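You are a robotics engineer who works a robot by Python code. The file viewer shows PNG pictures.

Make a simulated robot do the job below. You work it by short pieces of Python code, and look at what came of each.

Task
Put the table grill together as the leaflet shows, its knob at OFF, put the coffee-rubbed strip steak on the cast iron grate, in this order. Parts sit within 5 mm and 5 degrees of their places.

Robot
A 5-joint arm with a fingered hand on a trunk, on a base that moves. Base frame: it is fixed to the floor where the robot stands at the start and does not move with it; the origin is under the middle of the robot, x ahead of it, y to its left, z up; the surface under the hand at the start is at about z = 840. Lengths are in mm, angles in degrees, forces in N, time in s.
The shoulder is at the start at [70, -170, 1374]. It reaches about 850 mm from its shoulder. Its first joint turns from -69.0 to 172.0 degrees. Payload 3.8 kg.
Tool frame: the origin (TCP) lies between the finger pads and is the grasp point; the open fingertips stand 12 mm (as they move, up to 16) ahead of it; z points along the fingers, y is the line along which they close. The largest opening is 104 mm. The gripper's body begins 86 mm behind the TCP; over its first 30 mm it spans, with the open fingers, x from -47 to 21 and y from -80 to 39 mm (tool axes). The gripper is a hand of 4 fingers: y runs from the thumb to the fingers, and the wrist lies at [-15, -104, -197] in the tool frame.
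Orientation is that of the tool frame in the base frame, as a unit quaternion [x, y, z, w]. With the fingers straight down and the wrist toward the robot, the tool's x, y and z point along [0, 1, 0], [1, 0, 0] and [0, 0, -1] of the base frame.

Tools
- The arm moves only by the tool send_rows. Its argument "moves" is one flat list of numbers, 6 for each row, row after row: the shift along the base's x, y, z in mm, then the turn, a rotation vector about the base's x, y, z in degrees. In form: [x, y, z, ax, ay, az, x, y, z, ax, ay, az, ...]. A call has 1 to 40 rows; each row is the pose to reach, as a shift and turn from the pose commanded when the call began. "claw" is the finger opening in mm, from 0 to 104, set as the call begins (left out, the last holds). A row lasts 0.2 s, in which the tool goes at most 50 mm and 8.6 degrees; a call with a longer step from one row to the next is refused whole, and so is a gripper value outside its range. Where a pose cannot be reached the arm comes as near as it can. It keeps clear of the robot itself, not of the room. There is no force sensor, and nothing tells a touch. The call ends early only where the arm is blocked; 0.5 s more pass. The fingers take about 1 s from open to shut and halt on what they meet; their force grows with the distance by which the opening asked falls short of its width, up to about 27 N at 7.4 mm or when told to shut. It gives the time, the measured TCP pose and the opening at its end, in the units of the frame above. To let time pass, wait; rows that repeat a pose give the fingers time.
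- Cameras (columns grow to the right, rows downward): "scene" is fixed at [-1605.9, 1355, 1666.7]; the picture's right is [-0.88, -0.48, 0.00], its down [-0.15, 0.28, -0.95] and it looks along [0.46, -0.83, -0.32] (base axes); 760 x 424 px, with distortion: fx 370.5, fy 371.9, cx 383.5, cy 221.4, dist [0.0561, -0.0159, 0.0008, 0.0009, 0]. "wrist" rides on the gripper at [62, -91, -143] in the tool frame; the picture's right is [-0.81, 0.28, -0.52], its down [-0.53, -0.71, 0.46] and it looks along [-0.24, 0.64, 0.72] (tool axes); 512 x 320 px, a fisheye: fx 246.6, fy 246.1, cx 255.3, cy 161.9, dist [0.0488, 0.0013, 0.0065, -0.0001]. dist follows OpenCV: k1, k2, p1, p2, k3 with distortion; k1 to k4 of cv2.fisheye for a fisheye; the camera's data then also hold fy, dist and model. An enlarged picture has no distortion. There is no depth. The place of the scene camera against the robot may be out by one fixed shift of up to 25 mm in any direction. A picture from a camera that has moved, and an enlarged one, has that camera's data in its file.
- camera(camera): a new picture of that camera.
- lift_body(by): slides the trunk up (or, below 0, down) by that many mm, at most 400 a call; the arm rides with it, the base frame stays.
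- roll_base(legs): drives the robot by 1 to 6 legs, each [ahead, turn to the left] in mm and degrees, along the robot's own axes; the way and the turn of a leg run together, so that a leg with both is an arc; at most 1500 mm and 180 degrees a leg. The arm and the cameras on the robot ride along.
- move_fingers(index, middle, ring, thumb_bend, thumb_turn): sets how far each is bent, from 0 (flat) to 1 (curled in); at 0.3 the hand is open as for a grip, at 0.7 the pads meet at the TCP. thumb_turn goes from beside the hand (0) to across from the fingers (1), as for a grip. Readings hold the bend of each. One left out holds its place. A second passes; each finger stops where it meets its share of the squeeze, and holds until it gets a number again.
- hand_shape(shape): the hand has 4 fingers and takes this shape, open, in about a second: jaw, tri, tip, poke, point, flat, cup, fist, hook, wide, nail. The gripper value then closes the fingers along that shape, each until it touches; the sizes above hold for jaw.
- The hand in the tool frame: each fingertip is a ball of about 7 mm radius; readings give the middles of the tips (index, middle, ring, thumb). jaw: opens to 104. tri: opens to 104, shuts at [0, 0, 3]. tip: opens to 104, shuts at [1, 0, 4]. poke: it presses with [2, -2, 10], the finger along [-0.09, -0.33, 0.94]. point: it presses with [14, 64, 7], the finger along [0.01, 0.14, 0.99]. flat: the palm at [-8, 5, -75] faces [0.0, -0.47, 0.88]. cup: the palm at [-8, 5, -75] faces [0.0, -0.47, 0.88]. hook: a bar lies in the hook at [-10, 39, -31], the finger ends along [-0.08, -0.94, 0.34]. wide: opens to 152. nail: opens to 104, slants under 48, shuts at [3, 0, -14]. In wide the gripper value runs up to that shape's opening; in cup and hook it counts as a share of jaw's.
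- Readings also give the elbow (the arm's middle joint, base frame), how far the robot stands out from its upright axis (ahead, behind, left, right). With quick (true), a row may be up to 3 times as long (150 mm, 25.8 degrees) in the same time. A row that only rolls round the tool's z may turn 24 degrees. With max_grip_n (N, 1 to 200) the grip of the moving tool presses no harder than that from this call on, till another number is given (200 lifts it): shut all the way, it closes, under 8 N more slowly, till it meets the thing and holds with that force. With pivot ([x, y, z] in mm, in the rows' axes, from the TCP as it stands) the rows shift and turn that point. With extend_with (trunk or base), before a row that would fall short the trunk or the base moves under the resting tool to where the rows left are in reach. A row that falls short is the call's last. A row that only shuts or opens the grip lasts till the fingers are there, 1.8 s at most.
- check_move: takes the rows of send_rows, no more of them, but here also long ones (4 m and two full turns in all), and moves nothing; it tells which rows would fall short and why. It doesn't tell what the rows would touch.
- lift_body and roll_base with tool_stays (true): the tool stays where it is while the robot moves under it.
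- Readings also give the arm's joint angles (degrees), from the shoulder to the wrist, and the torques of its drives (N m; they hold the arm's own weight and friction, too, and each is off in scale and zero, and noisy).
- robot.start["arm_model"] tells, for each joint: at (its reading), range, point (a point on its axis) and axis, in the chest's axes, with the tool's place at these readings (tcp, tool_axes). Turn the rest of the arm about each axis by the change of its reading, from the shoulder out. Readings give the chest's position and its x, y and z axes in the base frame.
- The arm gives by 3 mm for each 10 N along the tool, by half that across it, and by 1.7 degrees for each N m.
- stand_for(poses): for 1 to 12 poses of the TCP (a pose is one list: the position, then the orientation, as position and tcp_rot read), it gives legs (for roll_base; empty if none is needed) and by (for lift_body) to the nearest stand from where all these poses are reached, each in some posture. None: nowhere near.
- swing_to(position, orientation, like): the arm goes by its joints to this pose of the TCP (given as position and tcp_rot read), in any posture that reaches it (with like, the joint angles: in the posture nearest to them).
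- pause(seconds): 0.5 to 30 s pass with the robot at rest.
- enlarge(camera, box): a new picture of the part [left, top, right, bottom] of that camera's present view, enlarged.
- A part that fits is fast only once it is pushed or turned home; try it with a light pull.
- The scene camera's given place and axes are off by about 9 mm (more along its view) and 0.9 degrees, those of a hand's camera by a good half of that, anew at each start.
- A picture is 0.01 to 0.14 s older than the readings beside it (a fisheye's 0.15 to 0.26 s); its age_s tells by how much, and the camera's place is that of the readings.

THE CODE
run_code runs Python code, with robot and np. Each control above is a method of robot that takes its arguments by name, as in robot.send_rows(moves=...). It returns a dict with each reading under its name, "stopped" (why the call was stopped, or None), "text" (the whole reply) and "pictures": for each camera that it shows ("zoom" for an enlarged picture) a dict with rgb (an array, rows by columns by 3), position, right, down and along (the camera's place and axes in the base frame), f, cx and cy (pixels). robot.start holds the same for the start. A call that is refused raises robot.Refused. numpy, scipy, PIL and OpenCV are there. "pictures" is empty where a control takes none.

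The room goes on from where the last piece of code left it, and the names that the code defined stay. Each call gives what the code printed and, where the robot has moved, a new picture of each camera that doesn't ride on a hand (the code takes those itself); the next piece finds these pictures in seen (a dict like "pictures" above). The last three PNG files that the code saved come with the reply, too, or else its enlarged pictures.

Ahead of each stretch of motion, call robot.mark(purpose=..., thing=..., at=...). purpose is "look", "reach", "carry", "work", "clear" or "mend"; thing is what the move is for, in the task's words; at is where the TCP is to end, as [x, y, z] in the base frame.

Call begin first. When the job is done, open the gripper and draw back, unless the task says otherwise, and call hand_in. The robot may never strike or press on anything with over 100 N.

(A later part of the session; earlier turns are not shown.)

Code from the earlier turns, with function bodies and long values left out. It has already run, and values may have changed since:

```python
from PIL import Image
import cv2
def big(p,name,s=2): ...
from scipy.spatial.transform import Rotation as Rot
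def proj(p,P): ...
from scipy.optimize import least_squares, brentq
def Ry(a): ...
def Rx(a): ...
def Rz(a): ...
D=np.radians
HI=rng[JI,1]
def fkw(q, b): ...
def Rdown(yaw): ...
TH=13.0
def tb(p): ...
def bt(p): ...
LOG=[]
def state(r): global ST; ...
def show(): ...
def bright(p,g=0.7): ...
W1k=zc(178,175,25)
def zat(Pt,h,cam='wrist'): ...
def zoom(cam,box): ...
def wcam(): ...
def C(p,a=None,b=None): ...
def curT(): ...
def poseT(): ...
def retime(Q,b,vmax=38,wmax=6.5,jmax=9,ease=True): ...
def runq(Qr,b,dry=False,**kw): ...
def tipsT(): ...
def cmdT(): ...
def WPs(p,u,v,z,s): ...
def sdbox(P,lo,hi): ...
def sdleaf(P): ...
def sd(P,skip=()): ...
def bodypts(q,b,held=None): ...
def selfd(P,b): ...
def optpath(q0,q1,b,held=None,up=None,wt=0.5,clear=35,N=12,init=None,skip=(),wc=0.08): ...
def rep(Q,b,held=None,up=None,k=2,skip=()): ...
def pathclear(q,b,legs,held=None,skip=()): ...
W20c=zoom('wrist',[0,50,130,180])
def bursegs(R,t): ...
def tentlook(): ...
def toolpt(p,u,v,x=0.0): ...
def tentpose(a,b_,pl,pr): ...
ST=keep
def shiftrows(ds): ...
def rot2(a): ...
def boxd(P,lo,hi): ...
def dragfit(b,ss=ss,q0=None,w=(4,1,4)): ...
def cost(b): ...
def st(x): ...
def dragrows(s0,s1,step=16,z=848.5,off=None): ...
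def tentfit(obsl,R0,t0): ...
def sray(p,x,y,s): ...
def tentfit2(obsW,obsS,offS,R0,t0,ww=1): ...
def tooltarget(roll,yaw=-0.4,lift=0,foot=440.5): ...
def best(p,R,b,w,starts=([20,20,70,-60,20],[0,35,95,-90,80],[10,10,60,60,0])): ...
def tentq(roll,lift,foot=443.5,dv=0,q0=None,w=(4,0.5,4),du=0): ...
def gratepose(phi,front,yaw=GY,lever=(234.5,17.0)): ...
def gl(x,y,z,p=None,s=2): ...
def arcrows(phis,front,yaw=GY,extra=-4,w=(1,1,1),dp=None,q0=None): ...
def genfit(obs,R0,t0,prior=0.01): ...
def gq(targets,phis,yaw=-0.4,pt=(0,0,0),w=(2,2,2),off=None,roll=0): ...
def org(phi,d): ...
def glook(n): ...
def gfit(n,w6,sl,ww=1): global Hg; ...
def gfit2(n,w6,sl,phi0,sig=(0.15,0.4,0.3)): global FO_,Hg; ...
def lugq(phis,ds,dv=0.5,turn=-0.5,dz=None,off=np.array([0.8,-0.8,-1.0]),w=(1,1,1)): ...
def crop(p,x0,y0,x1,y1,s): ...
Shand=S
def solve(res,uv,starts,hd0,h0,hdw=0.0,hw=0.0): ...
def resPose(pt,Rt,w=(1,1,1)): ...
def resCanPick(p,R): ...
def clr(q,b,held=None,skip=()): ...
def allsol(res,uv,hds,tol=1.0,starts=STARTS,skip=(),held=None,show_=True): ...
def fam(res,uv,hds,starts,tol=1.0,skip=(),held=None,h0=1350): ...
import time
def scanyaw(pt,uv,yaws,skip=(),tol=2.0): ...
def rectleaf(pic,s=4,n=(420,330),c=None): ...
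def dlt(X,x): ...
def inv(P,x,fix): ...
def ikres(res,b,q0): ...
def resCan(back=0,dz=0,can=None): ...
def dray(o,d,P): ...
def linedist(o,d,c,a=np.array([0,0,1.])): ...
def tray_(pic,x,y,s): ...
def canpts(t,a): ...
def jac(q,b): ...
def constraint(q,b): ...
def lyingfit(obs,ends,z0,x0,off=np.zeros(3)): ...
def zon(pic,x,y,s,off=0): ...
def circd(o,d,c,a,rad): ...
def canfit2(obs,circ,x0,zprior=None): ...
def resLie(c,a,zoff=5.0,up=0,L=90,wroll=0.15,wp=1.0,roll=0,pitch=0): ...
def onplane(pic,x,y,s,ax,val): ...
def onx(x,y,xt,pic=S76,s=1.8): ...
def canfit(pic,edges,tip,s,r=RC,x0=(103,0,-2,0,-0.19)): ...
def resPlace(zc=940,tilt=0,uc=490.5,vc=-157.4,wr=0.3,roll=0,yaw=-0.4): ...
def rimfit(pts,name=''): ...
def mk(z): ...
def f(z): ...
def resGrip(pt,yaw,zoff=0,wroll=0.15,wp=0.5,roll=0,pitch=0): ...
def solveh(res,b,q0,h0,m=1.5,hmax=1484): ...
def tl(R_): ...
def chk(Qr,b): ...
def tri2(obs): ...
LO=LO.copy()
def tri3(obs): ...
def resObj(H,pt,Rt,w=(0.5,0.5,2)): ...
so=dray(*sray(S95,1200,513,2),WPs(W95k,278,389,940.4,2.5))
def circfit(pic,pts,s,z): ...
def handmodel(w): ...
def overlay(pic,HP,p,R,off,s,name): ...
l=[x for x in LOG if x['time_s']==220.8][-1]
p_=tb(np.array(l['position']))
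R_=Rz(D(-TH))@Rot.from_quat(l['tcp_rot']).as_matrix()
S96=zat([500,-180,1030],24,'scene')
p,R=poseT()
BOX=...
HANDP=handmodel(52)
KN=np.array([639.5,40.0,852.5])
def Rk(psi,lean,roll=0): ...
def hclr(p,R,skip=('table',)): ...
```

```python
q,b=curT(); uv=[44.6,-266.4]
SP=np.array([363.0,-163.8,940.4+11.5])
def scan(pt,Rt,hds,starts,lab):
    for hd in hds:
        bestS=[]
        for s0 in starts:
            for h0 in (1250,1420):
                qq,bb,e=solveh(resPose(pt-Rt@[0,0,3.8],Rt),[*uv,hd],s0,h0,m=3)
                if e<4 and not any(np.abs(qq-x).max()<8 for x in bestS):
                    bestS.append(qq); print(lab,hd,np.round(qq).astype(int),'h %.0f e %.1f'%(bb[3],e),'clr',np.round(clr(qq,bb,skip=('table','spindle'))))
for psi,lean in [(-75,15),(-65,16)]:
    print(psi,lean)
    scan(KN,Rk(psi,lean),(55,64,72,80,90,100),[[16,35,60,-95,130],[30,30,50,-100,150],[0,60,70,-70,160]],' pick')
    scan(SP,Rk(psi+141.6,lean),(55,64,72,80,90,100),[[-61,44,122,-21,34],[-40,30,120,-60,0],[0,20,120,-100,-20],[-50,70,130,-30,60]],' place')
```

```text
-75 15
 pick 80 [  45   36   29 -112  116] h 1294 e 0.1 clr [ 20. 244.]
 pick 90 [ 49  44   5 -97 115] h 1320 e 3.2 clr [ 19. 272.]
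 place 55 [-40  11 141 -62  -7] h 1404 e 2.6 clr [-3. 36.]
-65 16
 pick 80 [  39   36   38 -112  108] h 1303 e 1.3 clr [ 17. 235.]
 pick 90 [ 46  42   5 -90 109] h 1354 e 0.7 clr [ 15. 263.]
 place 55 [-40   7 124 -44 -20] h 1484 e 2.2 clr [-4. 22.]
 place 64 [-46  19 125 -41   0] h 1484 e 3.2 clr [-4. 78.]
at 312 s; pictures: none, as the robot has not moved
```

```python
def knobopt(x0,uv1,uv2,turn=141.6,freeuv=False):
    def parts(x):
        b1=[uv1[0],uv1[1],x[5],x[6]]; b2=[uv2[0],uv2[1],x[12],x[13]]
        return x[:5],b1,x[7:12],b2
    def f(x):
        q1,b1,q2,b2=parts(x); P1,p1,R1=bodypts(q1,b1); P2,p2,R2=bodypts(q2,b2)
        d1=sd(P1[:,:3],('table',))-P1[:,3]; d2=sd(P2[:,:3],('spindle','body'))-P2[:,3]
        s1=selfd(P1[:,:3],b1)-P1[:,3]; s2=selfd(P2[:,:3],b2)-P2[:,3]
        m=np.r_[q1-LO,HI-q1,q2-LO,HI-q2]
        return np.r_[(p1+R1@[0,0,3.8]-KN)*3,(p2+R2@[0,0,3.8]-SP)*3,Rot.from_matrix(R2@(Rz(D(turn))@R1).T).as_rotvec(degrees=True)*5,
            np.degrees(np.arcsin(R1[2,1]))*0.5,np.degrees(np.arcsin(R1[2,0]))*0.15,np.minimum(d1-16,0)*0.6,np.minimum(d2-10,0)*0.6,np.minimum(np.r_[s1,s2]-60,0)*0.1,np.minimum(m-9,0)*0.8,max(x[6]-1400,0)*0.1,max(x[13]-1445,0)*0.1,(x[5]-64)*0.02,(x[12]-x[5])*0.02]
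    s=least_squares(f,x0,max_nfev=60,x_scale=np.r_[np.ones(6),5,np.ones(6),5]); q1,b1,q2,b2=parts(s.x); R1=fkw(q1,b1)[1]
    return s.cost,q1,b1,q2,b2,R1
def rk(o):
    c,q1,b1,q2,b2,R1=o
    print('cost %.1f'%c,'psi %.0f'%np.degrees(np.arctan2(R1[1,1],R1[0,1])),tl(R1),'| pick',np.round(q1).astype(int),'hd %.0f h %.0f'%tuple(b1[2:]),np.round(clr(q1,b1,skip=('table',))),'| place',np.round(q2).astype(int),'hd %.0f h %.0f'%tuple(b2[2:]),np.round(clr(q2,b2,skip=('spindle','body'))))
t0=time.time()
X0=[[39,36,38,-105,108,82,1320,-50,30,122,-35,10,68,1470],[16,35,60,-95,113,83,1380,-58,44,122,-21,34,78,1470],[5,36,85,-81,75,76,1339,-56,120,136,0,48,56,1320],[17,18,70,-55,29,59,1388,-58,135,128,19,28,58,1325],[-36,48,41,10,85,111,1450,-58,135,120,30,20,70,1325],[-48,100,76,30,90,73,1200,-50,135,110,50,0,80,1300],[30,30,60,-100,120,75,1300,10,10,130,-110,-30,30,1300]]
for x0 in X0: rk(knobopt(np.array(x0,float),uv,uv))
print(time.time()-t0)
```

```text
cost 1.6 psi -73 roll -0.7 pitch -11.1 | pick [  41   34   30 -106  118] hd 80 h 1330 [ 16. 233.] | place [-43  16 134 -54   1] hd 59 h 1443 [73. 59.]
cost 1.6 psi -73 roll -0.7 pitch -11.1 | pick [  41   34   30 -106  118] hd 80 h 1330 [ 16. 233.] | place [-43  16 134 -54   1] hd 59 h 1443 [73. 59.]
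cost 155.2 psi -51 roll -19.2 pitch 0.7 | pick [  34   21   68 -106  100] hd 62 h 1290 [  6. 171.] | place [-62 140 148 -40 109] hd 56 h 1317 [72. 64.]
cost 202.9 psi 47 roll -15.6 pitch -4.2 | pick [ 46   2  28 -52  -7] hd 44 h 1400 [  5. 149.] | place [-65 151 137  -6  21] hd 56 h 1340 [62. 94.]
cost 213.9 psi 49 roll -4.4 pitch 5.0 | pick [-55  65  67  -4 115] hd 105 h 1404 [  5. 290.] | place [-63 156 127  19  28] hd 56 h 1322 [ 57. 103.]
cost 217.9 psi 51 roll -2.5 pitch 6.5 | pick [-55 139  96  -7 151] hd 61 h 1171 [  6. 277.] | place [-62 158 126  24  28] hd 56 h 1315 [ 56. 105.]
cost 78.8 psi -70 roll -12.6 pitch -7.0 | pick [  40   25   46 -106  115] hd 68 h 1322 [ 14. 198.] | place [-19 -14 116 -75 -50] hd 32 h 1490 [66.  2.]
2.999791383743286
at 312 s; pictures: none, as the robot has not moved
```

```python
o=knobopt(np.array(X0[0],float),uv,uv); _,qK,bK,qS,bS,RK=o
q,b=curT()
print('pick',chk(np.linspace(q,qK,36)[1:],b))
print('place',chk(np.linspace(q,qS,20)[1:],b))
for qq in ([-45,25,134,-54,1],[-43,10,134,-54,1],[-43,16,139,-54,1]): print(qq,chk(np.linspace(q,qq,20)[1:],b))
# way: lift, turn base, arm
b1=[b[0],b[1],80,1478]
print('above knob',fkw(qK,b1)[0],np.round(clr(qK,b1)))
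b0=[b[0],b[1],b[2],1478]; pathclear(q,b0,[[0,16]])
Qo=optpath(q,qK,b1,clear=50,N=16); Q=retime(Qo,b1,vmax=45,wmax=7.8,jmax=12); rep(Q,b1,k=2); print(len(Q))
```

```text
pick would fall short: row 34 (row 34: the arm is stretched; short by 24.0 mm and 353.0 degrees; another posture of the arm reaches the last pose; with ext
place every row is in reach
[-45, 25, 134, -54, 1] every row is in reach
[-43, 10, 134, -54, 1] every row is in reach
[-43, 16, 139, -54, 1] every row is in reach
above knob [ 639.8   41.3 1004.2] [ 45. 233.]
leg clear 49 arm clear 45 at step 3 end [  44.4 -265.8   80.1] base u range 44 44
[-56, 85, 106, 8, 66] [461, -24, 1022] clr 63(16) self 255 tilt 9
[-49, 78, 104, -1, 70] [506, 10, 1025] clr 64(16) self 267 tilt 9
[-41, 72, 101, -10, 74] [549, 39, 1030] clr 58(16) self 284 tilt 13
[-33, 66, 99, -19, 78] [588, 61, 1034] clr 49(16) self 299 tilt 17
[-25, 59, 95, -28, 82] [622, 77, 1034] clr 49(16) self 284 tilt 20
[-17, 53, 91, -37, 86] [649, 88, 1028] clr 51(16) self 269 tilt 21
[-9, 48, 87, -47, 90] [668, 96, 1017] clr 58(16) self 259 tilt 22
[-1, 43, 81, -57, 94] [680, 102, 1004] clr 62(6) self 243 tilt 21
[8, 39, 73, -67, 98] [684, 105, 993] clr 53(0) self 226 tilt 18
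[16, 36, 65, -77, 103] [682, 102, 984] clr 49(1) self 214 tilt 14
[24, 35, 55, -87, 107] [676, 90, 982] clr 54(0) self 212 tilt 9
[32, 34, 44, -96, 112] [665, 71, 987] clr 54(16) self 219 tilt 6
[39, 34, 33, -104, 117] [646, 47, 1000] clr 46(16) self 229 tilt 9
[41, 34, 30, -106, 118] [640, 41, 1004] clr 45(16) self 232 tilt 11
26
at 312 s; pictures: scene
```

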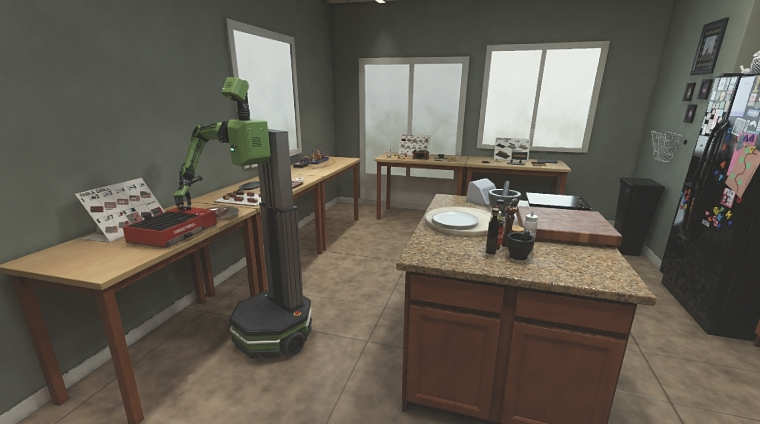

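```python
r=state(robot.lift_body(by=float(1476-b[3]))); show()
robot.mark(purpose="reach",thing="knob",at=bt([640,41,856]).tolist())
r=state(robot.roll_base(legs=[[0,float(80-b[2])]])); show()
q,b=curT()
Qo=optpath(q,qK,b,clear=50,N=16); Q=retime(Qo,b,vmax=45,wmax=7.8,jmax=12)
n=17
ok=runq(np.vstack([Q[:n],Q[n-1]]),b,claw=54)
W97=wcam(); big(bright(W97,0.7),'w.png',2)
W97k=zat([640,40,860],35); big(bright(W97k,0.6),'a.png',2)
```

```text
t 313.7 stopped None | tcp(table) [ 501.4 -156.1 1018.5] w 36.7 | base(table) [  43.7 -265.8 1475.9] hd 64.04 | q [-57.8  86.4 105.7  10.8  64.8] | model err [-2.9 -0.2  0.3] [-0. -0.  0.]
t 315.4 stopped None | tcp(table) [ 452.6  -34.9 1019.3] w 36.7 | base(table) [  44.8 -265.4 1475.1] hd 79.81 | q [-57.7  86.5 105.5  11.3  64.5] | model err [ 0.2  0.1 -0.5] [ 0.  -0.1  0. ]
18 rows: would fall short: row 3 (row 3: the arm can't take that pose from this posture; short by 10.0 mm and 3.0 degrees; another posture of the arm reaches the last pose; with extend_with the robot looks for a place from which the rows are in reach)
at 315 s; pictures: scene, w.png, a.png
```

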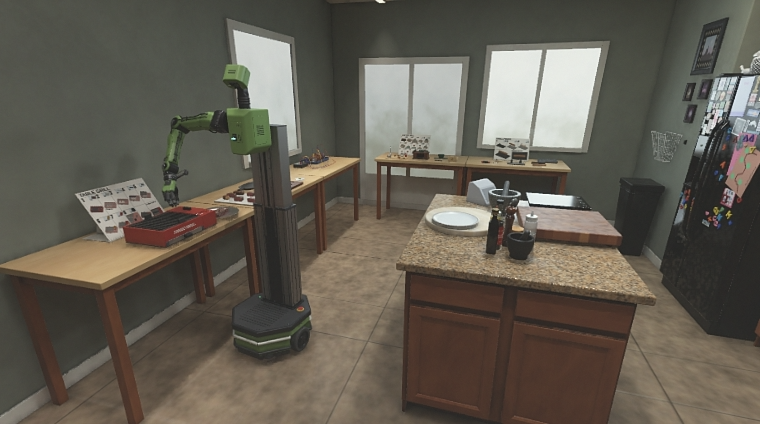

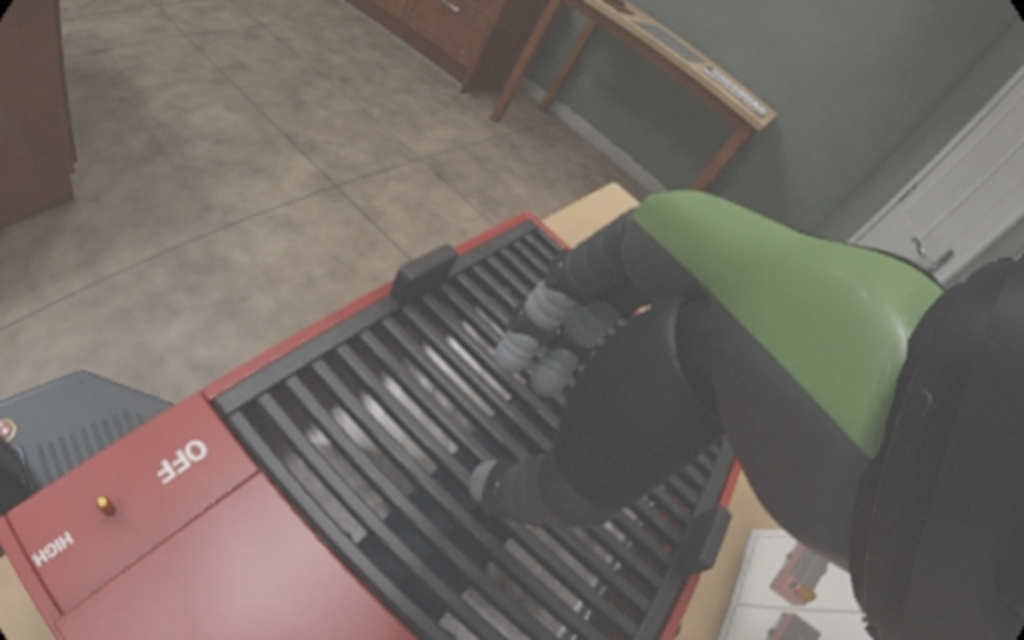

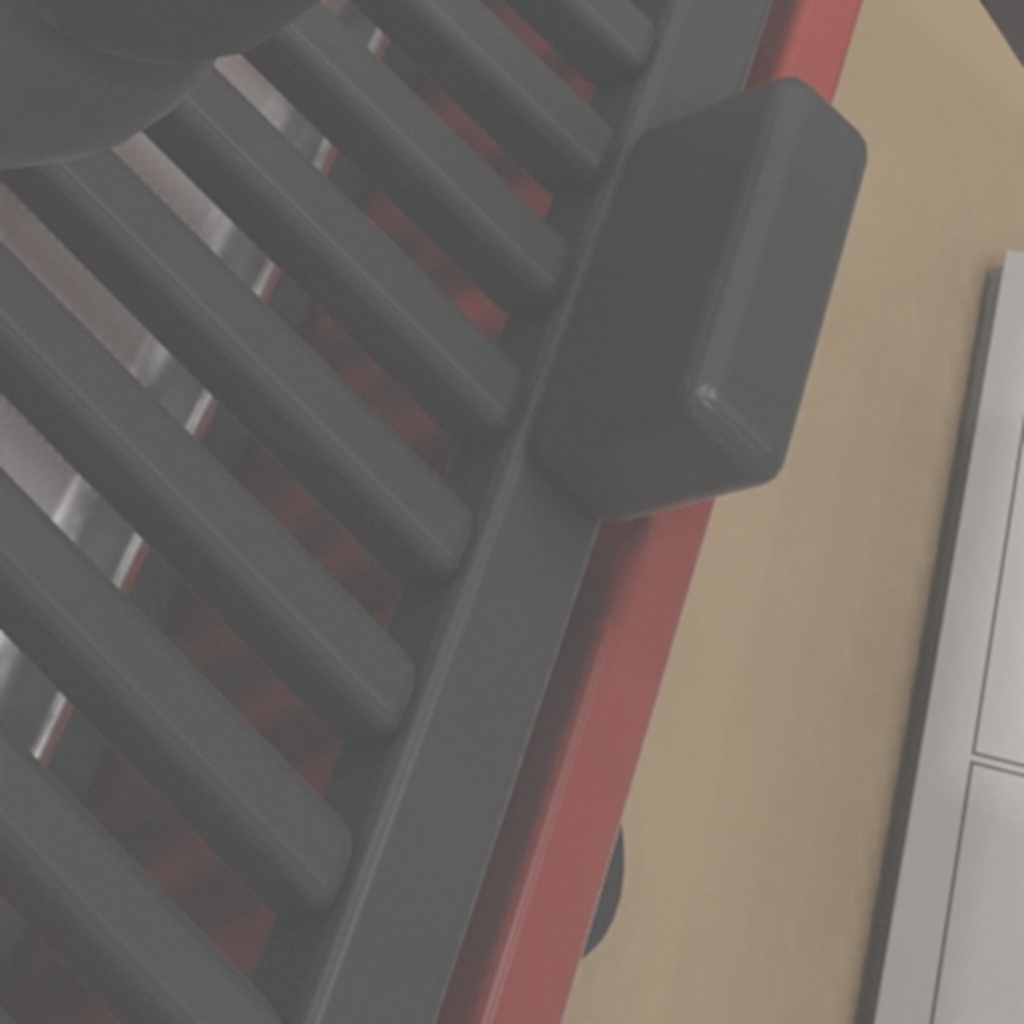

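```python
print(np.round(Q[:5]))
for vm,wm,jm in [(45,7.8,12),(40,6.5,9),(35,5.5,7),(25,4.5,5)]:
    Qt=retime(Qo,b,vmax=vm,wmax=wm,jmax=jm); m=int(len(Qt)*0.65); print(vm,len(Qt),chk(Qt[:m],b))
print(chk(np.linspace(q,Q[16],18)[1:],b))
```

```text
[[-56.  85. 105.   9.  66.]
 [-52.  82. 104.   5.  68.]
 [-48.  78. 103.  -0.  70.]
 [-44.  75. 102.  -5.  72.]
 [-41.  72. 101.  -9.  74.]]
45 26 would fall short: row 3 (row 3: the arm can't take that pose from this posture; short by 10.0 mm and 3.0 degrees; another posture of the arm reaches t
40 31 would fall short: row 3 (row 3: the arm can't take that pose from this posture; short by 13.0 mm and 3.0 degrees; another posture of the arm reaches t
35 37 every row is in reach
25 45 every row is in reach
would fall short: row 3 (row 3: the arm can't take that pose from this posture; short by 12.0 mm and 3.0 degrees; another posture of the arm reaches t
at 315 s; pictures: scene
```

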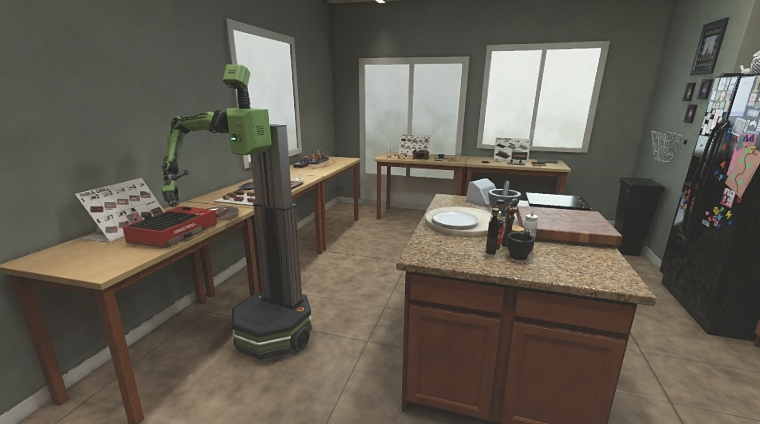

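```python
Q=retime(Qo,b,vmax=33,wmax=5.3,jmax=7); n=25
ok=runq(np.vstack([Q[:n],Q[n-1]]),b,claw=54); print('short' if 'out of reach' in ST['text'] else 'ok')
W97=wcam(); big(bright(W97,0.7),'w.png',2)
W97k=zat([640,40,860],35); big(bright(W97k,0.6),'a.png',2)
```

```text
26 rows: would fall short: row 3 (row 3: the arm can't take that pose from this posture; short by 11.0 mm and 3.0 degrees; another posture of the arm reaches the last pose; with extend_with the robot looks for a place from which the rows are in reach)
ok
at 315 s; pictures: scene, w.png, a.png
```

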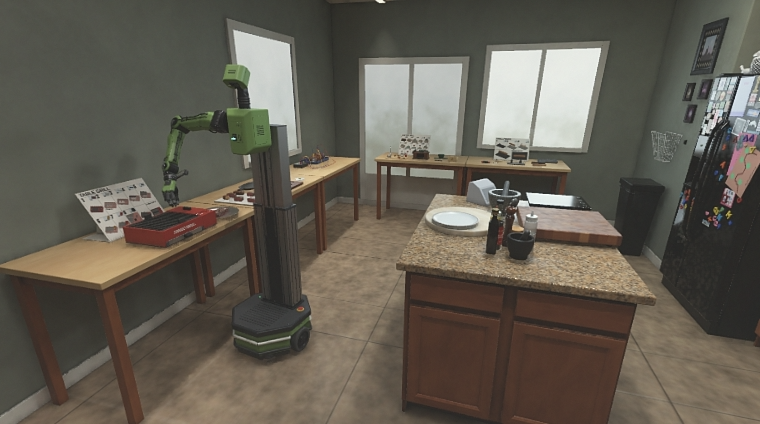

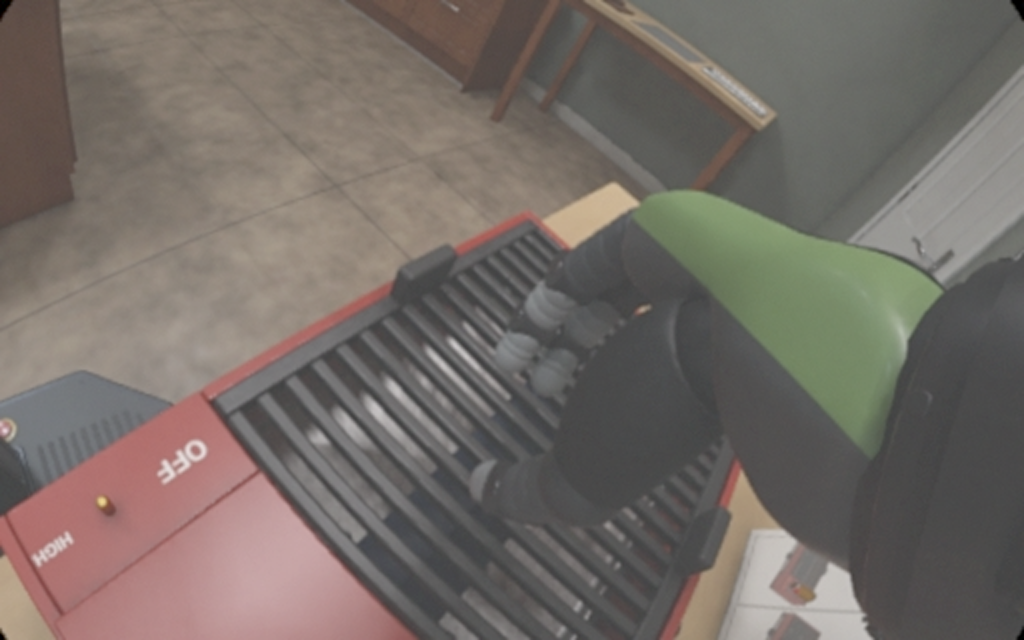

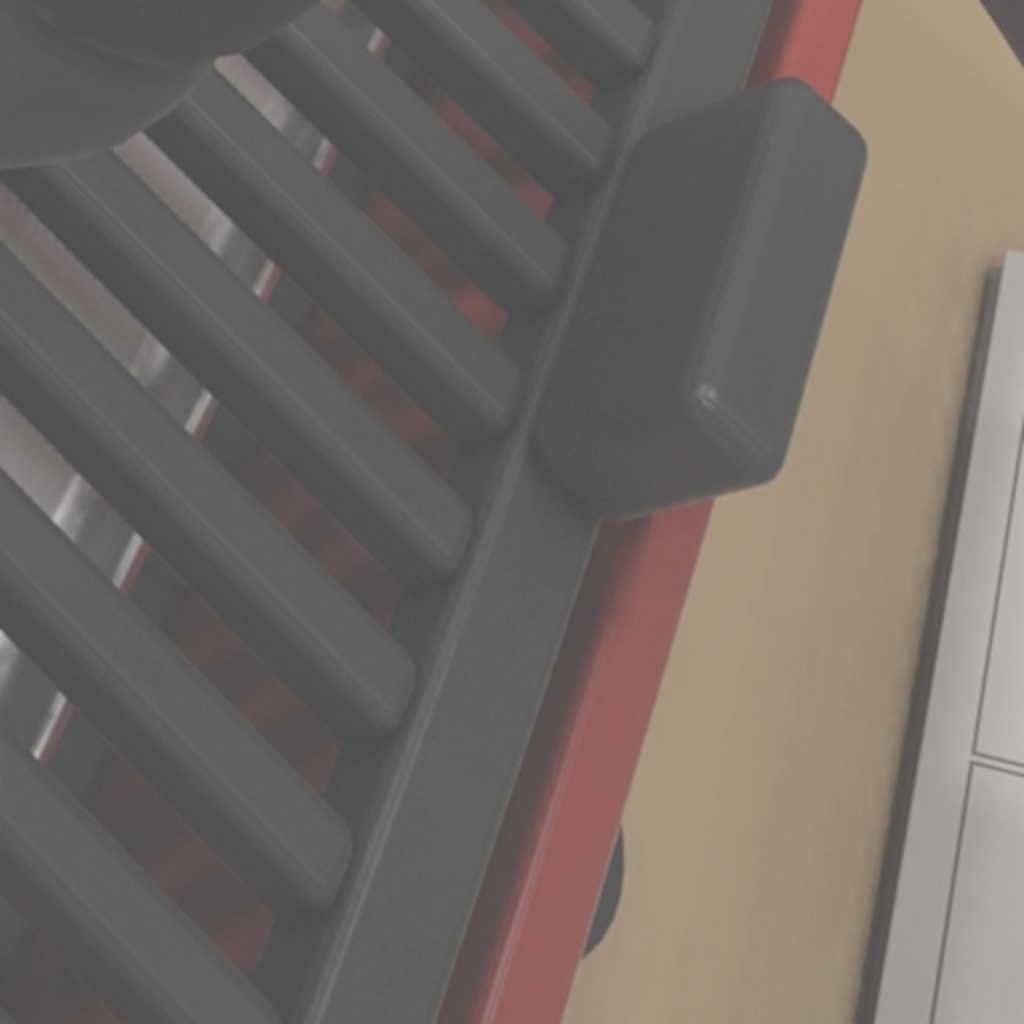

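```python
def slowfirst(Qo,b,k,fine=(16,2.8,3.5),rest=(42,7.5,11)):
    A=retime(Qo[:k+1],b,*fine,ease=False); B=retime(Qo[k:],b,*rest,ease=False); return np.vstack([A,B])
for k,fine in [(8,(25,4.5,5)),(8,(20,3.5,4)),(12,(25,4.5,5)),(12,(20,3.5,4))]:
    Qt=slowfirst(Qo,b,k,fine); print(k,fine,len(Qt),[chk(Qt[:m],b)[:30] for m in (8,len(Qt)-9,len(Qt)-8)])
# other ways through joint space
for dq in ([0,0,0,-10,0],[0,0,0,10,0],[0,-8,0,0,0],[0,8,0,0,0],[0,0,0,0,10],[0,0,0,0,-10]):
    w=np.sin(np.pi*np.clip(np.arange(len(Qo))/20,0,1))[:,None]; Qt=retime(Qo+w*np.array(dq),b,42,7.5,11); print(dq,chk(Qt[:18],b)[:40])
```

```text
8 (25, 4.5, 5) 30 ['every row is in reach', 'every row is in reach', 'every row is in reach']
8 (20, 3.5, 4) 32 ['every row is in reach', 'every row is in reach', 'every row is in reach']
12 (25, 4.5, 5) 32 ['every row is in reach', 'every row is in reach', 'every row is in reach']
12 (20, 3.5, 4) 35 ['every row is in reach', 'every row is in reach', 'every row is in reach']
[0, 0, 0, -10, 0] would fall short: row 3 (row 3: the arm 
[0, 0, 0, 10, 0] would fall short: row 3 (row 3: the arm 
[0, -8, 0, 0, 0] every row is in reach
[0, 8, 0, 0, 0] would fall short: row 3 (row 3: the arm 
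[0, 0, 0, 0, 10] would fall short: row 3 (row 3: the arm 
[0, 0, 0, 0, -10] would fall short: row 3 (row 3: the arm
at 315 s; pictures: scene
```

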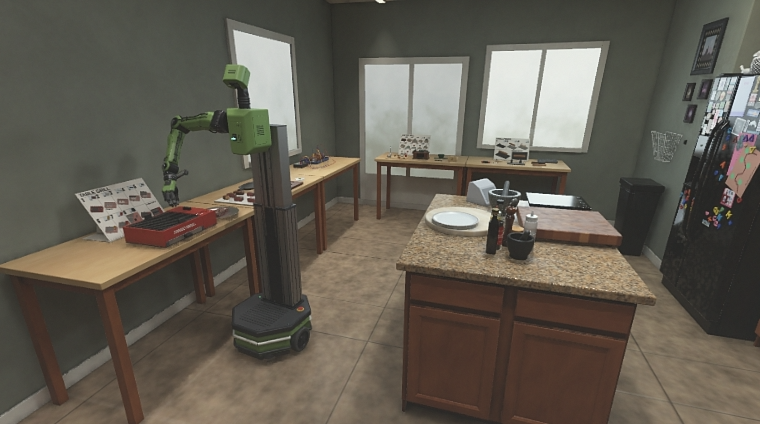

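```python
w=np.sin(np.pi*np.clip(np.arange(len(Qo))/20,0,1))[:,None]; Qo2=Qo+w*np.array([0,-5,0,0,0])
Q=slowfirst(Qo2,b,9,(25,4.5,5)); rep(Q,b,k=4); n=len(Q)-9
ok=runq(np.vstack([Q[:n],Q[n-1]]),b,claw=54); print('short' if 'out of reach' in ST['text'] else 'ok')
W97=wcam(); big(bright(W97,0.7),'w.png',2)
W97k=zat([640,40,860],35); big(bright(W97k,0.6),'a.png',2)
```

```text
[-56, 84, 105, 9, 65] [462, -27, 1018] clr 58(16) self 256 tilt 9
[-49, 76, 103, 1, 69] [499, 0, 1014] clr 52(16) self 261 tilt 11
[-41, 68, 101, -8, 73] [534, 26, 1012] clr 48(16) self 273 tilt 14
[-27, 57, 97, -25, 81] [596, 69, 1016] clr 31(16) self 275 tilt 20
[-11, 49, 88, -44, 89] [663, 97, 1020] clr 56(16) self 261 tilt 22
[5, 41, 77, -63, 96] [683, 107, 996] clr 56(6) self 232 tilt 20
[20, 35, 61, -82, 105] [679, 100, 980] clr 50(1) self 211 tilt 12
[35, 34, 41, -98, 113] [660, 64, 987] clr 52(16) self 222 tilt 6
[41, 34, 30, -106, 118] [641, 40, 1001] clr 43(16) self 232 tilt 11
t 320.4 stopped None | tcp(table) [682.3 108.  991.4] w 54.0 | base(table) [  44.4 -267.4 1475.4] hd 79.81 | q [  9.   38.6  72.8 -67.9  98.2] | model err [-0.1 -1.  -1.2] [ 0.1  0.  -0.1]
ok
at 320 s; pictures: scene, w.png, a.png
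```

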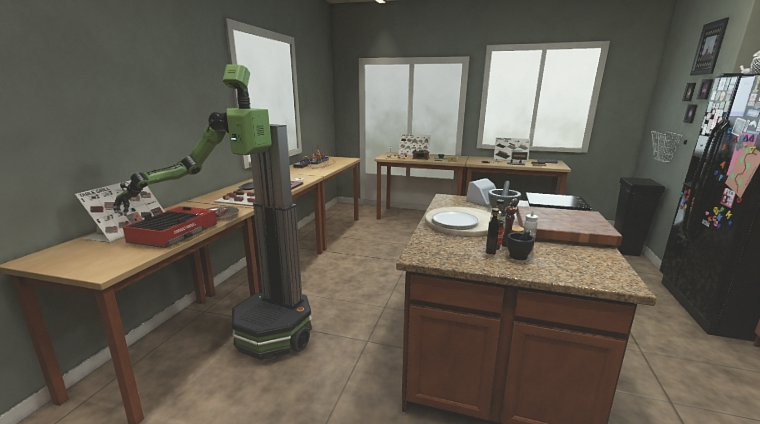

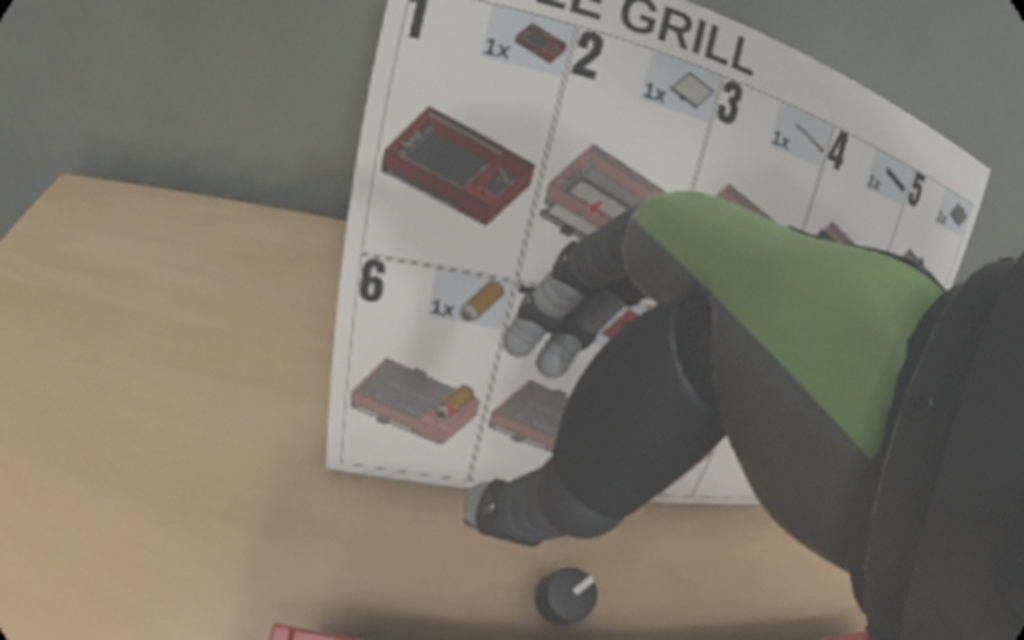

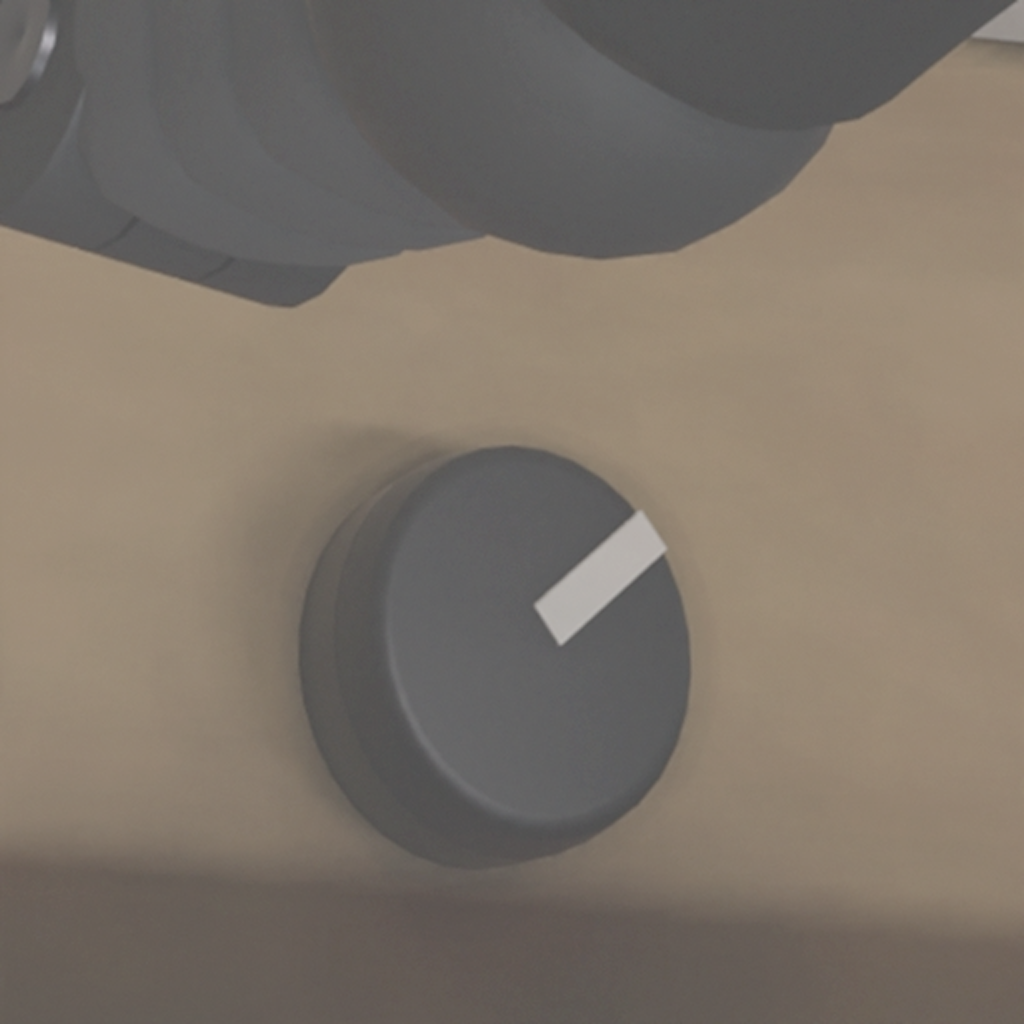

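```python
topP=[(385,610),(405,705),(466,796),(550,835),(640,800),(690,665),(665,555),(600,478),(510,446)]
baseP=[(300,650),(315,730),(380,830),(470,868),(330,535),(390,482)]
midP=[(335,650),(355,745),(420,822),(345,560)]
for z in (838.5,840,841.7): c,r_=circfit(W97k,baseP,2,z); print('base',z,c,np.round(r_,1))
for z in (848,850,852): c,r_=circfit(W97k,midP,2,z); print('mid',z,c,np.round(r_,1))
for z in (858,860,862.7,865):
    c,r_=circfit(W97k,topP,2,z); a=WPs(W97k,547,625,z,2); e=WPs(W97k,654,530,z,2); print('top',z,c,np.round(r_,1),'ptr %.1f'%np.degrees(np.arctan2(*(e-a)[1::-1])))
print('ptr inner',tri2([(W97k,547,625,2),(W1k,393.5,384,1.5),(W20c,121,66,1.5)]),'outer',tri2([(W97k,654,530,2),(W1k,508,437.5,1.5),(W20c,189,87,1.5)]))
print('body BL corner',WPs(W97,277,626,940.4,2),WPs(W97,865,636,940.4,2))
```

```text
base 838.5 [640.   37.3  17.3] [ 0.  -0.1  0.1 -0.   0.1 -0.1]
base 840 [639.8  37.9  17.3] [ 0.  -0.1  0.1 -0.   0.1 -0.1]
base 841.7 [639.6  38.5  17.2] [ 0.  -0.1  0.1 -0.   0.1 -0.1]
mid 848 [639.7  37.6  16.6] [-0.2  0.2 -0.1  0.1]
mid 850 [639.4  38.4  16.5] [-0.2  0.2 -0.1  0.1]
mid 852 [639.1  39.1  16.4] [-0.2  0.2 -0.1  0.1]
top 858 [640.   36.6  15.7] [-0.1 -0.4  0.   0.4  0.1 -0.3 -0.2 -0.1  0.5] ptr -52.2
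top 860 [639.7  37.4  15.6] [-0.1 -0.4  0.   0.4  0.1 -0.3 -0.2 -0.1  0.5] ptr -52.2
top 862.7 [639.3  38.4  15.4] [-0.1 -0.4  0.   0.4  0.1 -0.3 -0.2 -0.1  0.5] ptr -52.2
top 865 [639.   39.3  15.3] [-0.1 -0.4  0.   0.4  0.1 -0.3 -0.2 -0.1  0.4] ptr -52.2
ptr inner [639.4  38.7 864. ] outer [648.4  27.3 864.1]
body BL corner [600.3 184.  940.4] [ 596.6 -104.4  940.4]
at 320 s; pictures: none, as the robot has not moved
```

```python
KN=np.array([639.5,38.5,852.0]); q,b=curT()
def resKnob(psi=-73,lean=12):
    Rt=Rk(psi,lean)
    return lambda p,R: np.r_[(p+R@[0,0.9,3.6]-KN)*3,Rot.from_matrix(Rt.T@R).as_rotvec(degrees=True)*[1,0.3,0.3]]
qK,bK,e=solveh(resKnob(),b,qK,1330,m=7); pK,RK=fkw(qK,bK)[:2]; print(qK,bK,e,tl(RK),'psi %.1f'%np.degrees(np.arctan2(RK[1,1],RK[0,1])))
print([round(clr(qK,[*bK[:3],bK[3]+d],skip=('table',))[0]) for d in range(0,150,10)])
Qo=optpath(q,qK,b,clear=45,N=8); Q=retime(Qo,b,vmax=40,wmax=7,jmax=11); rep(Q,b,k=2)
ok=runq(np.vstack([Q,Q[-1],Q[-1]]),b); print('short' if 'out of reach' in ST['text'] else 'ok')
W98=wcam(); big(bright(W98,0.7),'w.png',2)
W98k=zat([640,40,860],35); big(bright(W98k,0.6),'a.png',2)
S98=zat([630,50,980],22,'scene'); big(bright(S98,0.6),'s.png',2)
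```

```text
[  41.    34.4   32.1 -108.   117.8] [np.float64(44.377130480220764), np.float64(-267.4370772543356), np.float64(79.8086144476659), np.float64(1321.7981059138772)] 0.4523754512847173 roll -0.4 pitch -11.2 psi -72.7
[15, 17, 17, 17, 17, 17, 19, 20, 21, 21, 22, 26, 30, 34, 39]
[11, 38, 71, -70, 99] [684, 105, 988] clr 50(1) self 220 tilt 17
[17, 37, 64, -78, 103] [687, 95, 983] clr 44(0) self 215 tilt 13
[24, 35, 56, -86, 107] [683, 83, 982] clr 49(0) self 214 tilt 9
[30, 35, 47, -94, 111] [673, 68, 987] clr 59(16) self 219 tilt 5
[36, 34, 39, -102, 115] [656, 52, 997] clr 53(16) self 226 tilt 7
[41, 34, 32, -108, 118] [640, 40, 1009] clr 48(16) self 232 tilt 11
t 323.9 stopped None | tcp(table) [ 639.2   39.4 1008.4] w 54.0 | base(table) [  44.3 -267.1 1475.4] hd 79.81 | q [  40.4   34.3   33.1 -108.4  117.8] | model err [-0.  -0.1  0.5] [-0. -0.  0.]
ok
at 324 s; pictures: scene, w.png, a.png, s.png
```

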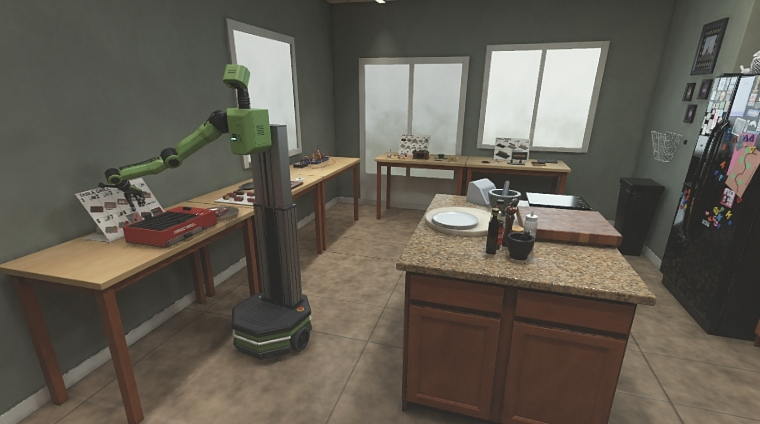

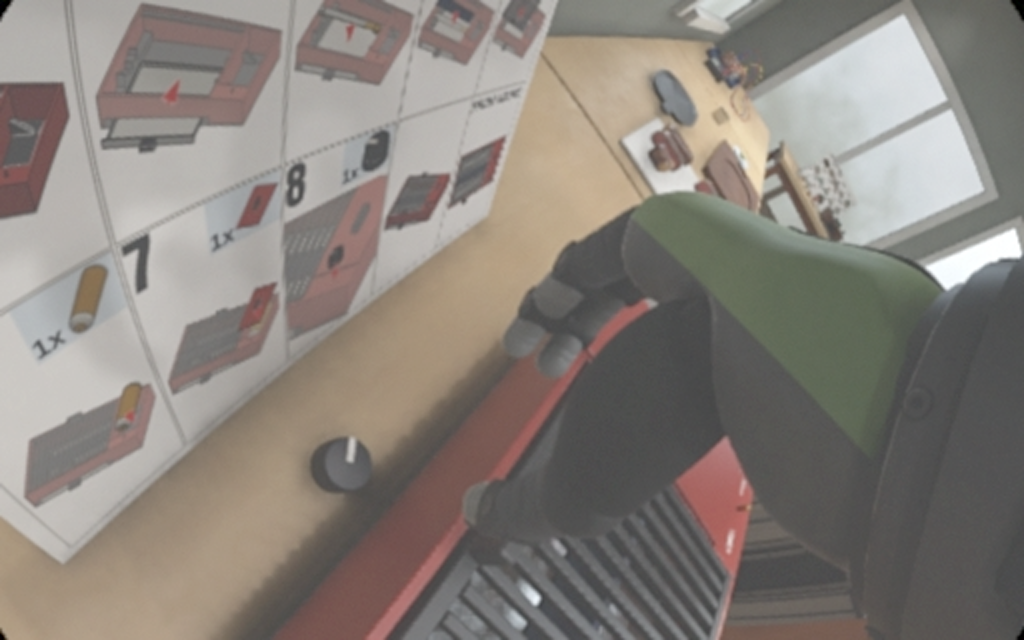

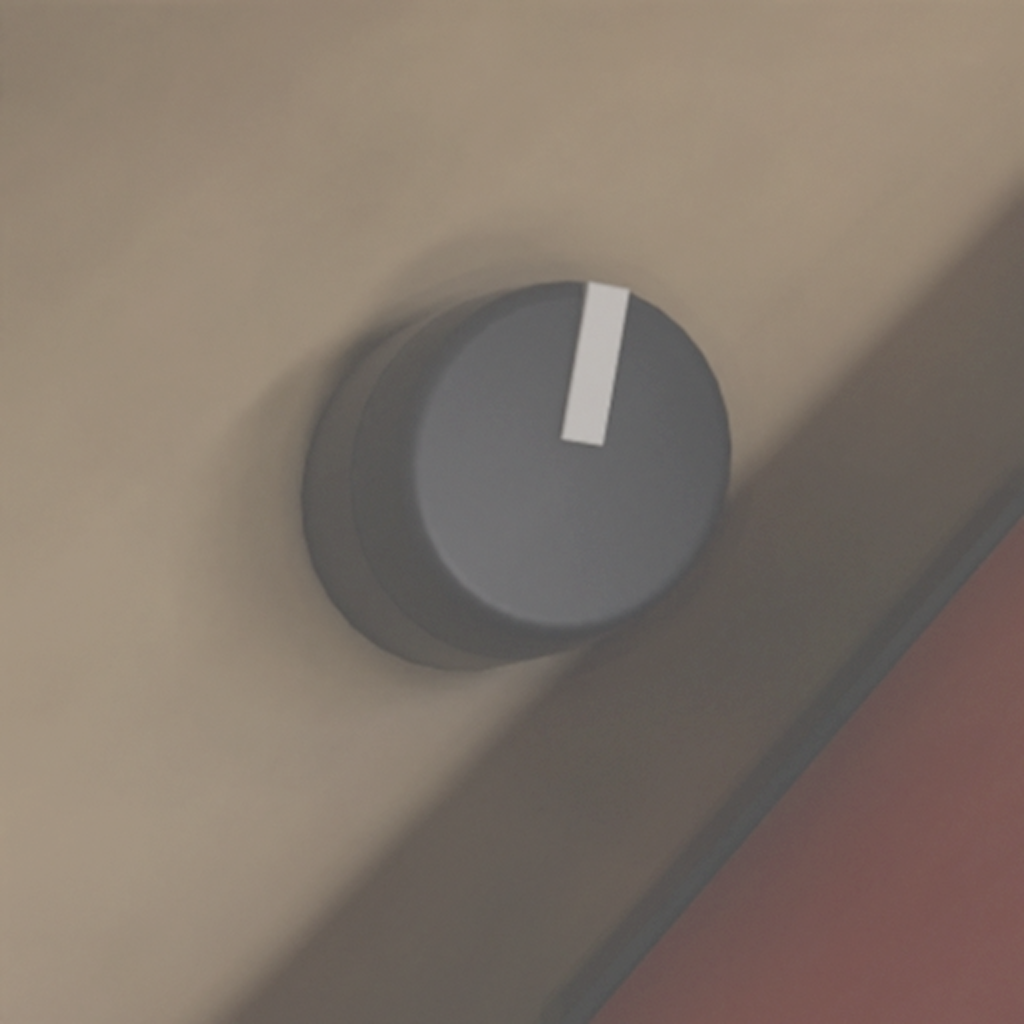

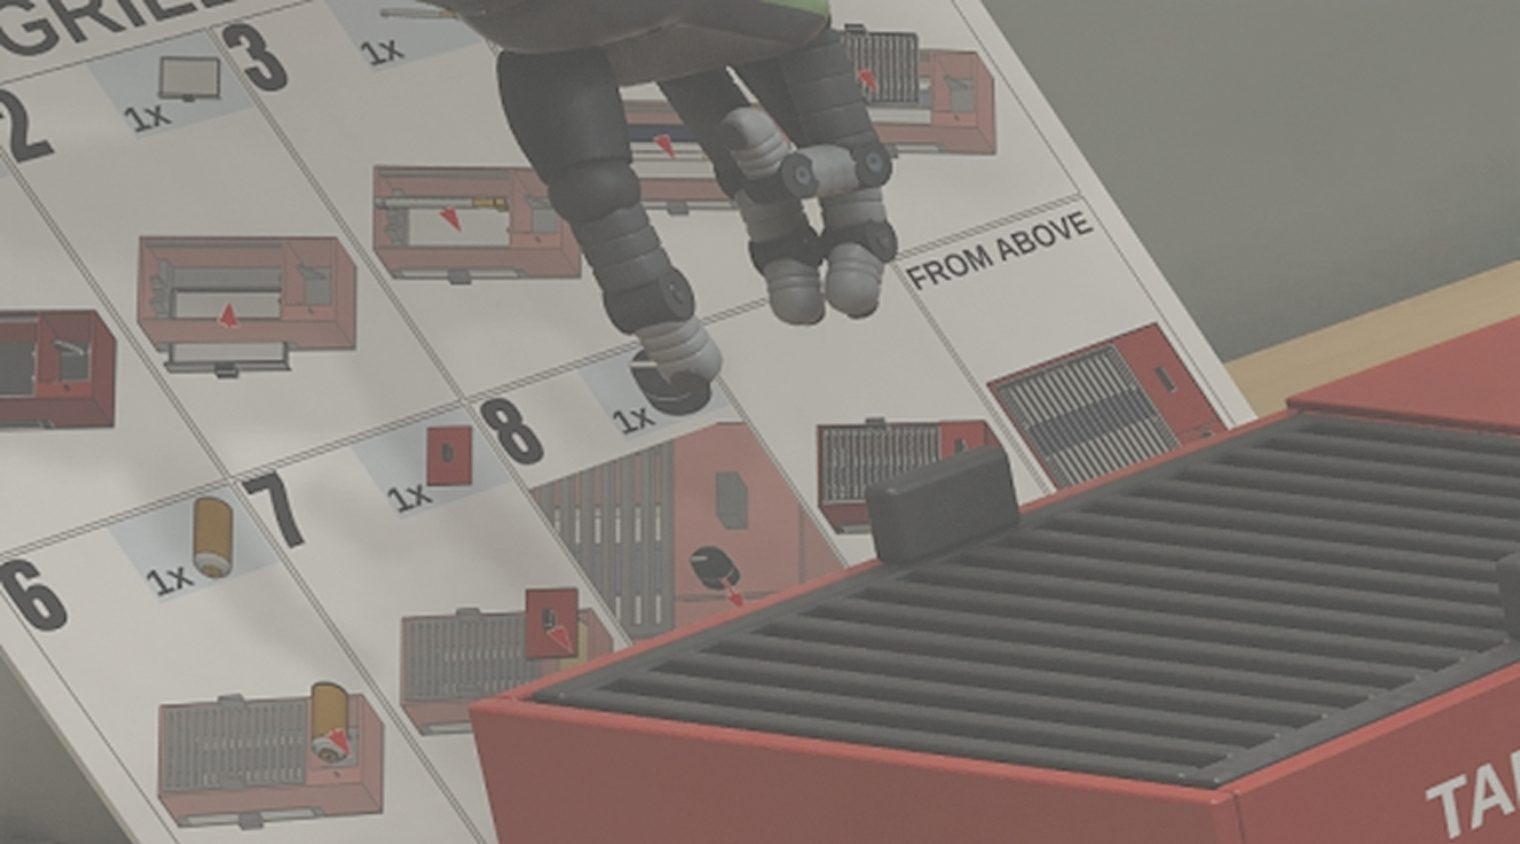

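```python
c,r_=circfit(W98k,[(302,500),(325,600),(390,655),(460,670),(325,400),(380,338)],2,841.7); print('base',c,np.round(r_,1))
c,r_=circfit(W98k,[(413,470),(450,580),(550,636),(670,585),(731,450),(700,350),(640,297),(520,292),(440,370)],2,862.7); print('top',c,np.round(r_,1))
q,b=curT(); bb=list(b); bb[3]=b[3]-153
P=bodypts(q,bb)[0]; d=sdleaf(P[:,:3])-P[:,3]; print('leaf',np.round(np.sort(d)[:4]),np.argsort(d)[:4]); d=np.min([sdbox(P[:,:3],*BOX[k]) for k in ('body','lugB')],0)-P[:,3]; print('body',np.round(np.sort(d)[:4]),np.argsort(d)[:4])
p,R=poseT(); print('grip point',p+R@[0,0.9,3.6])
if np.linalg.norm((p+R@[0,0.9,3.6])[:2]-c[:2])<4:
    r=state(robot.lift_body(by=float(KN[2]+12-(p+R@[0,0.9,3.6])[2]))); r=state(robot.pause(seconds=0.5)); show(); print(tipsT(),cmdT())
W99k=zoom('wrist',[190,135,320,265]); big(bright(W99k,0.55),'a.png',2.5)
S99=zat([660,60,980],30,'scene'); big(bright(S99,0.6),'s.png',2)
```

```text
base [642.7  38.2  17.1] [-0.3  0.3  0.1 -0.1  0.   0.1]
top [642.4  38.1  15.4] [-0.3  0.1  0.5 -0.3 -0.1 -0.1  0.2  0.4 -0.3]
leaf [32. 32. 38. 40.] [0 1 2 3]
body [14. 14. 16. 16.] [24 26 13 22]
grip point [ 638.9   38.4 1004.9]
t 326.4 stopped None | tcp(table) [641.1  40.6 866.7] w 54.0 | base(table) [  44.7 -267.1 1334.3] hd 79.81 | q [  40.4   34.3   33.  -108.2  117.8] | model err [-0.9 -1.5  0.5] [0.  0.1 0. ]
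[[658.3  10.8 860.8]
 [642.2   5.4 864.3]
 [625.8  42.6 926.5]
 [629.6  73.3 864.2]] [639.8  40.5 867.5]
at 326 s; pictures: scene, a.png, s.png
```

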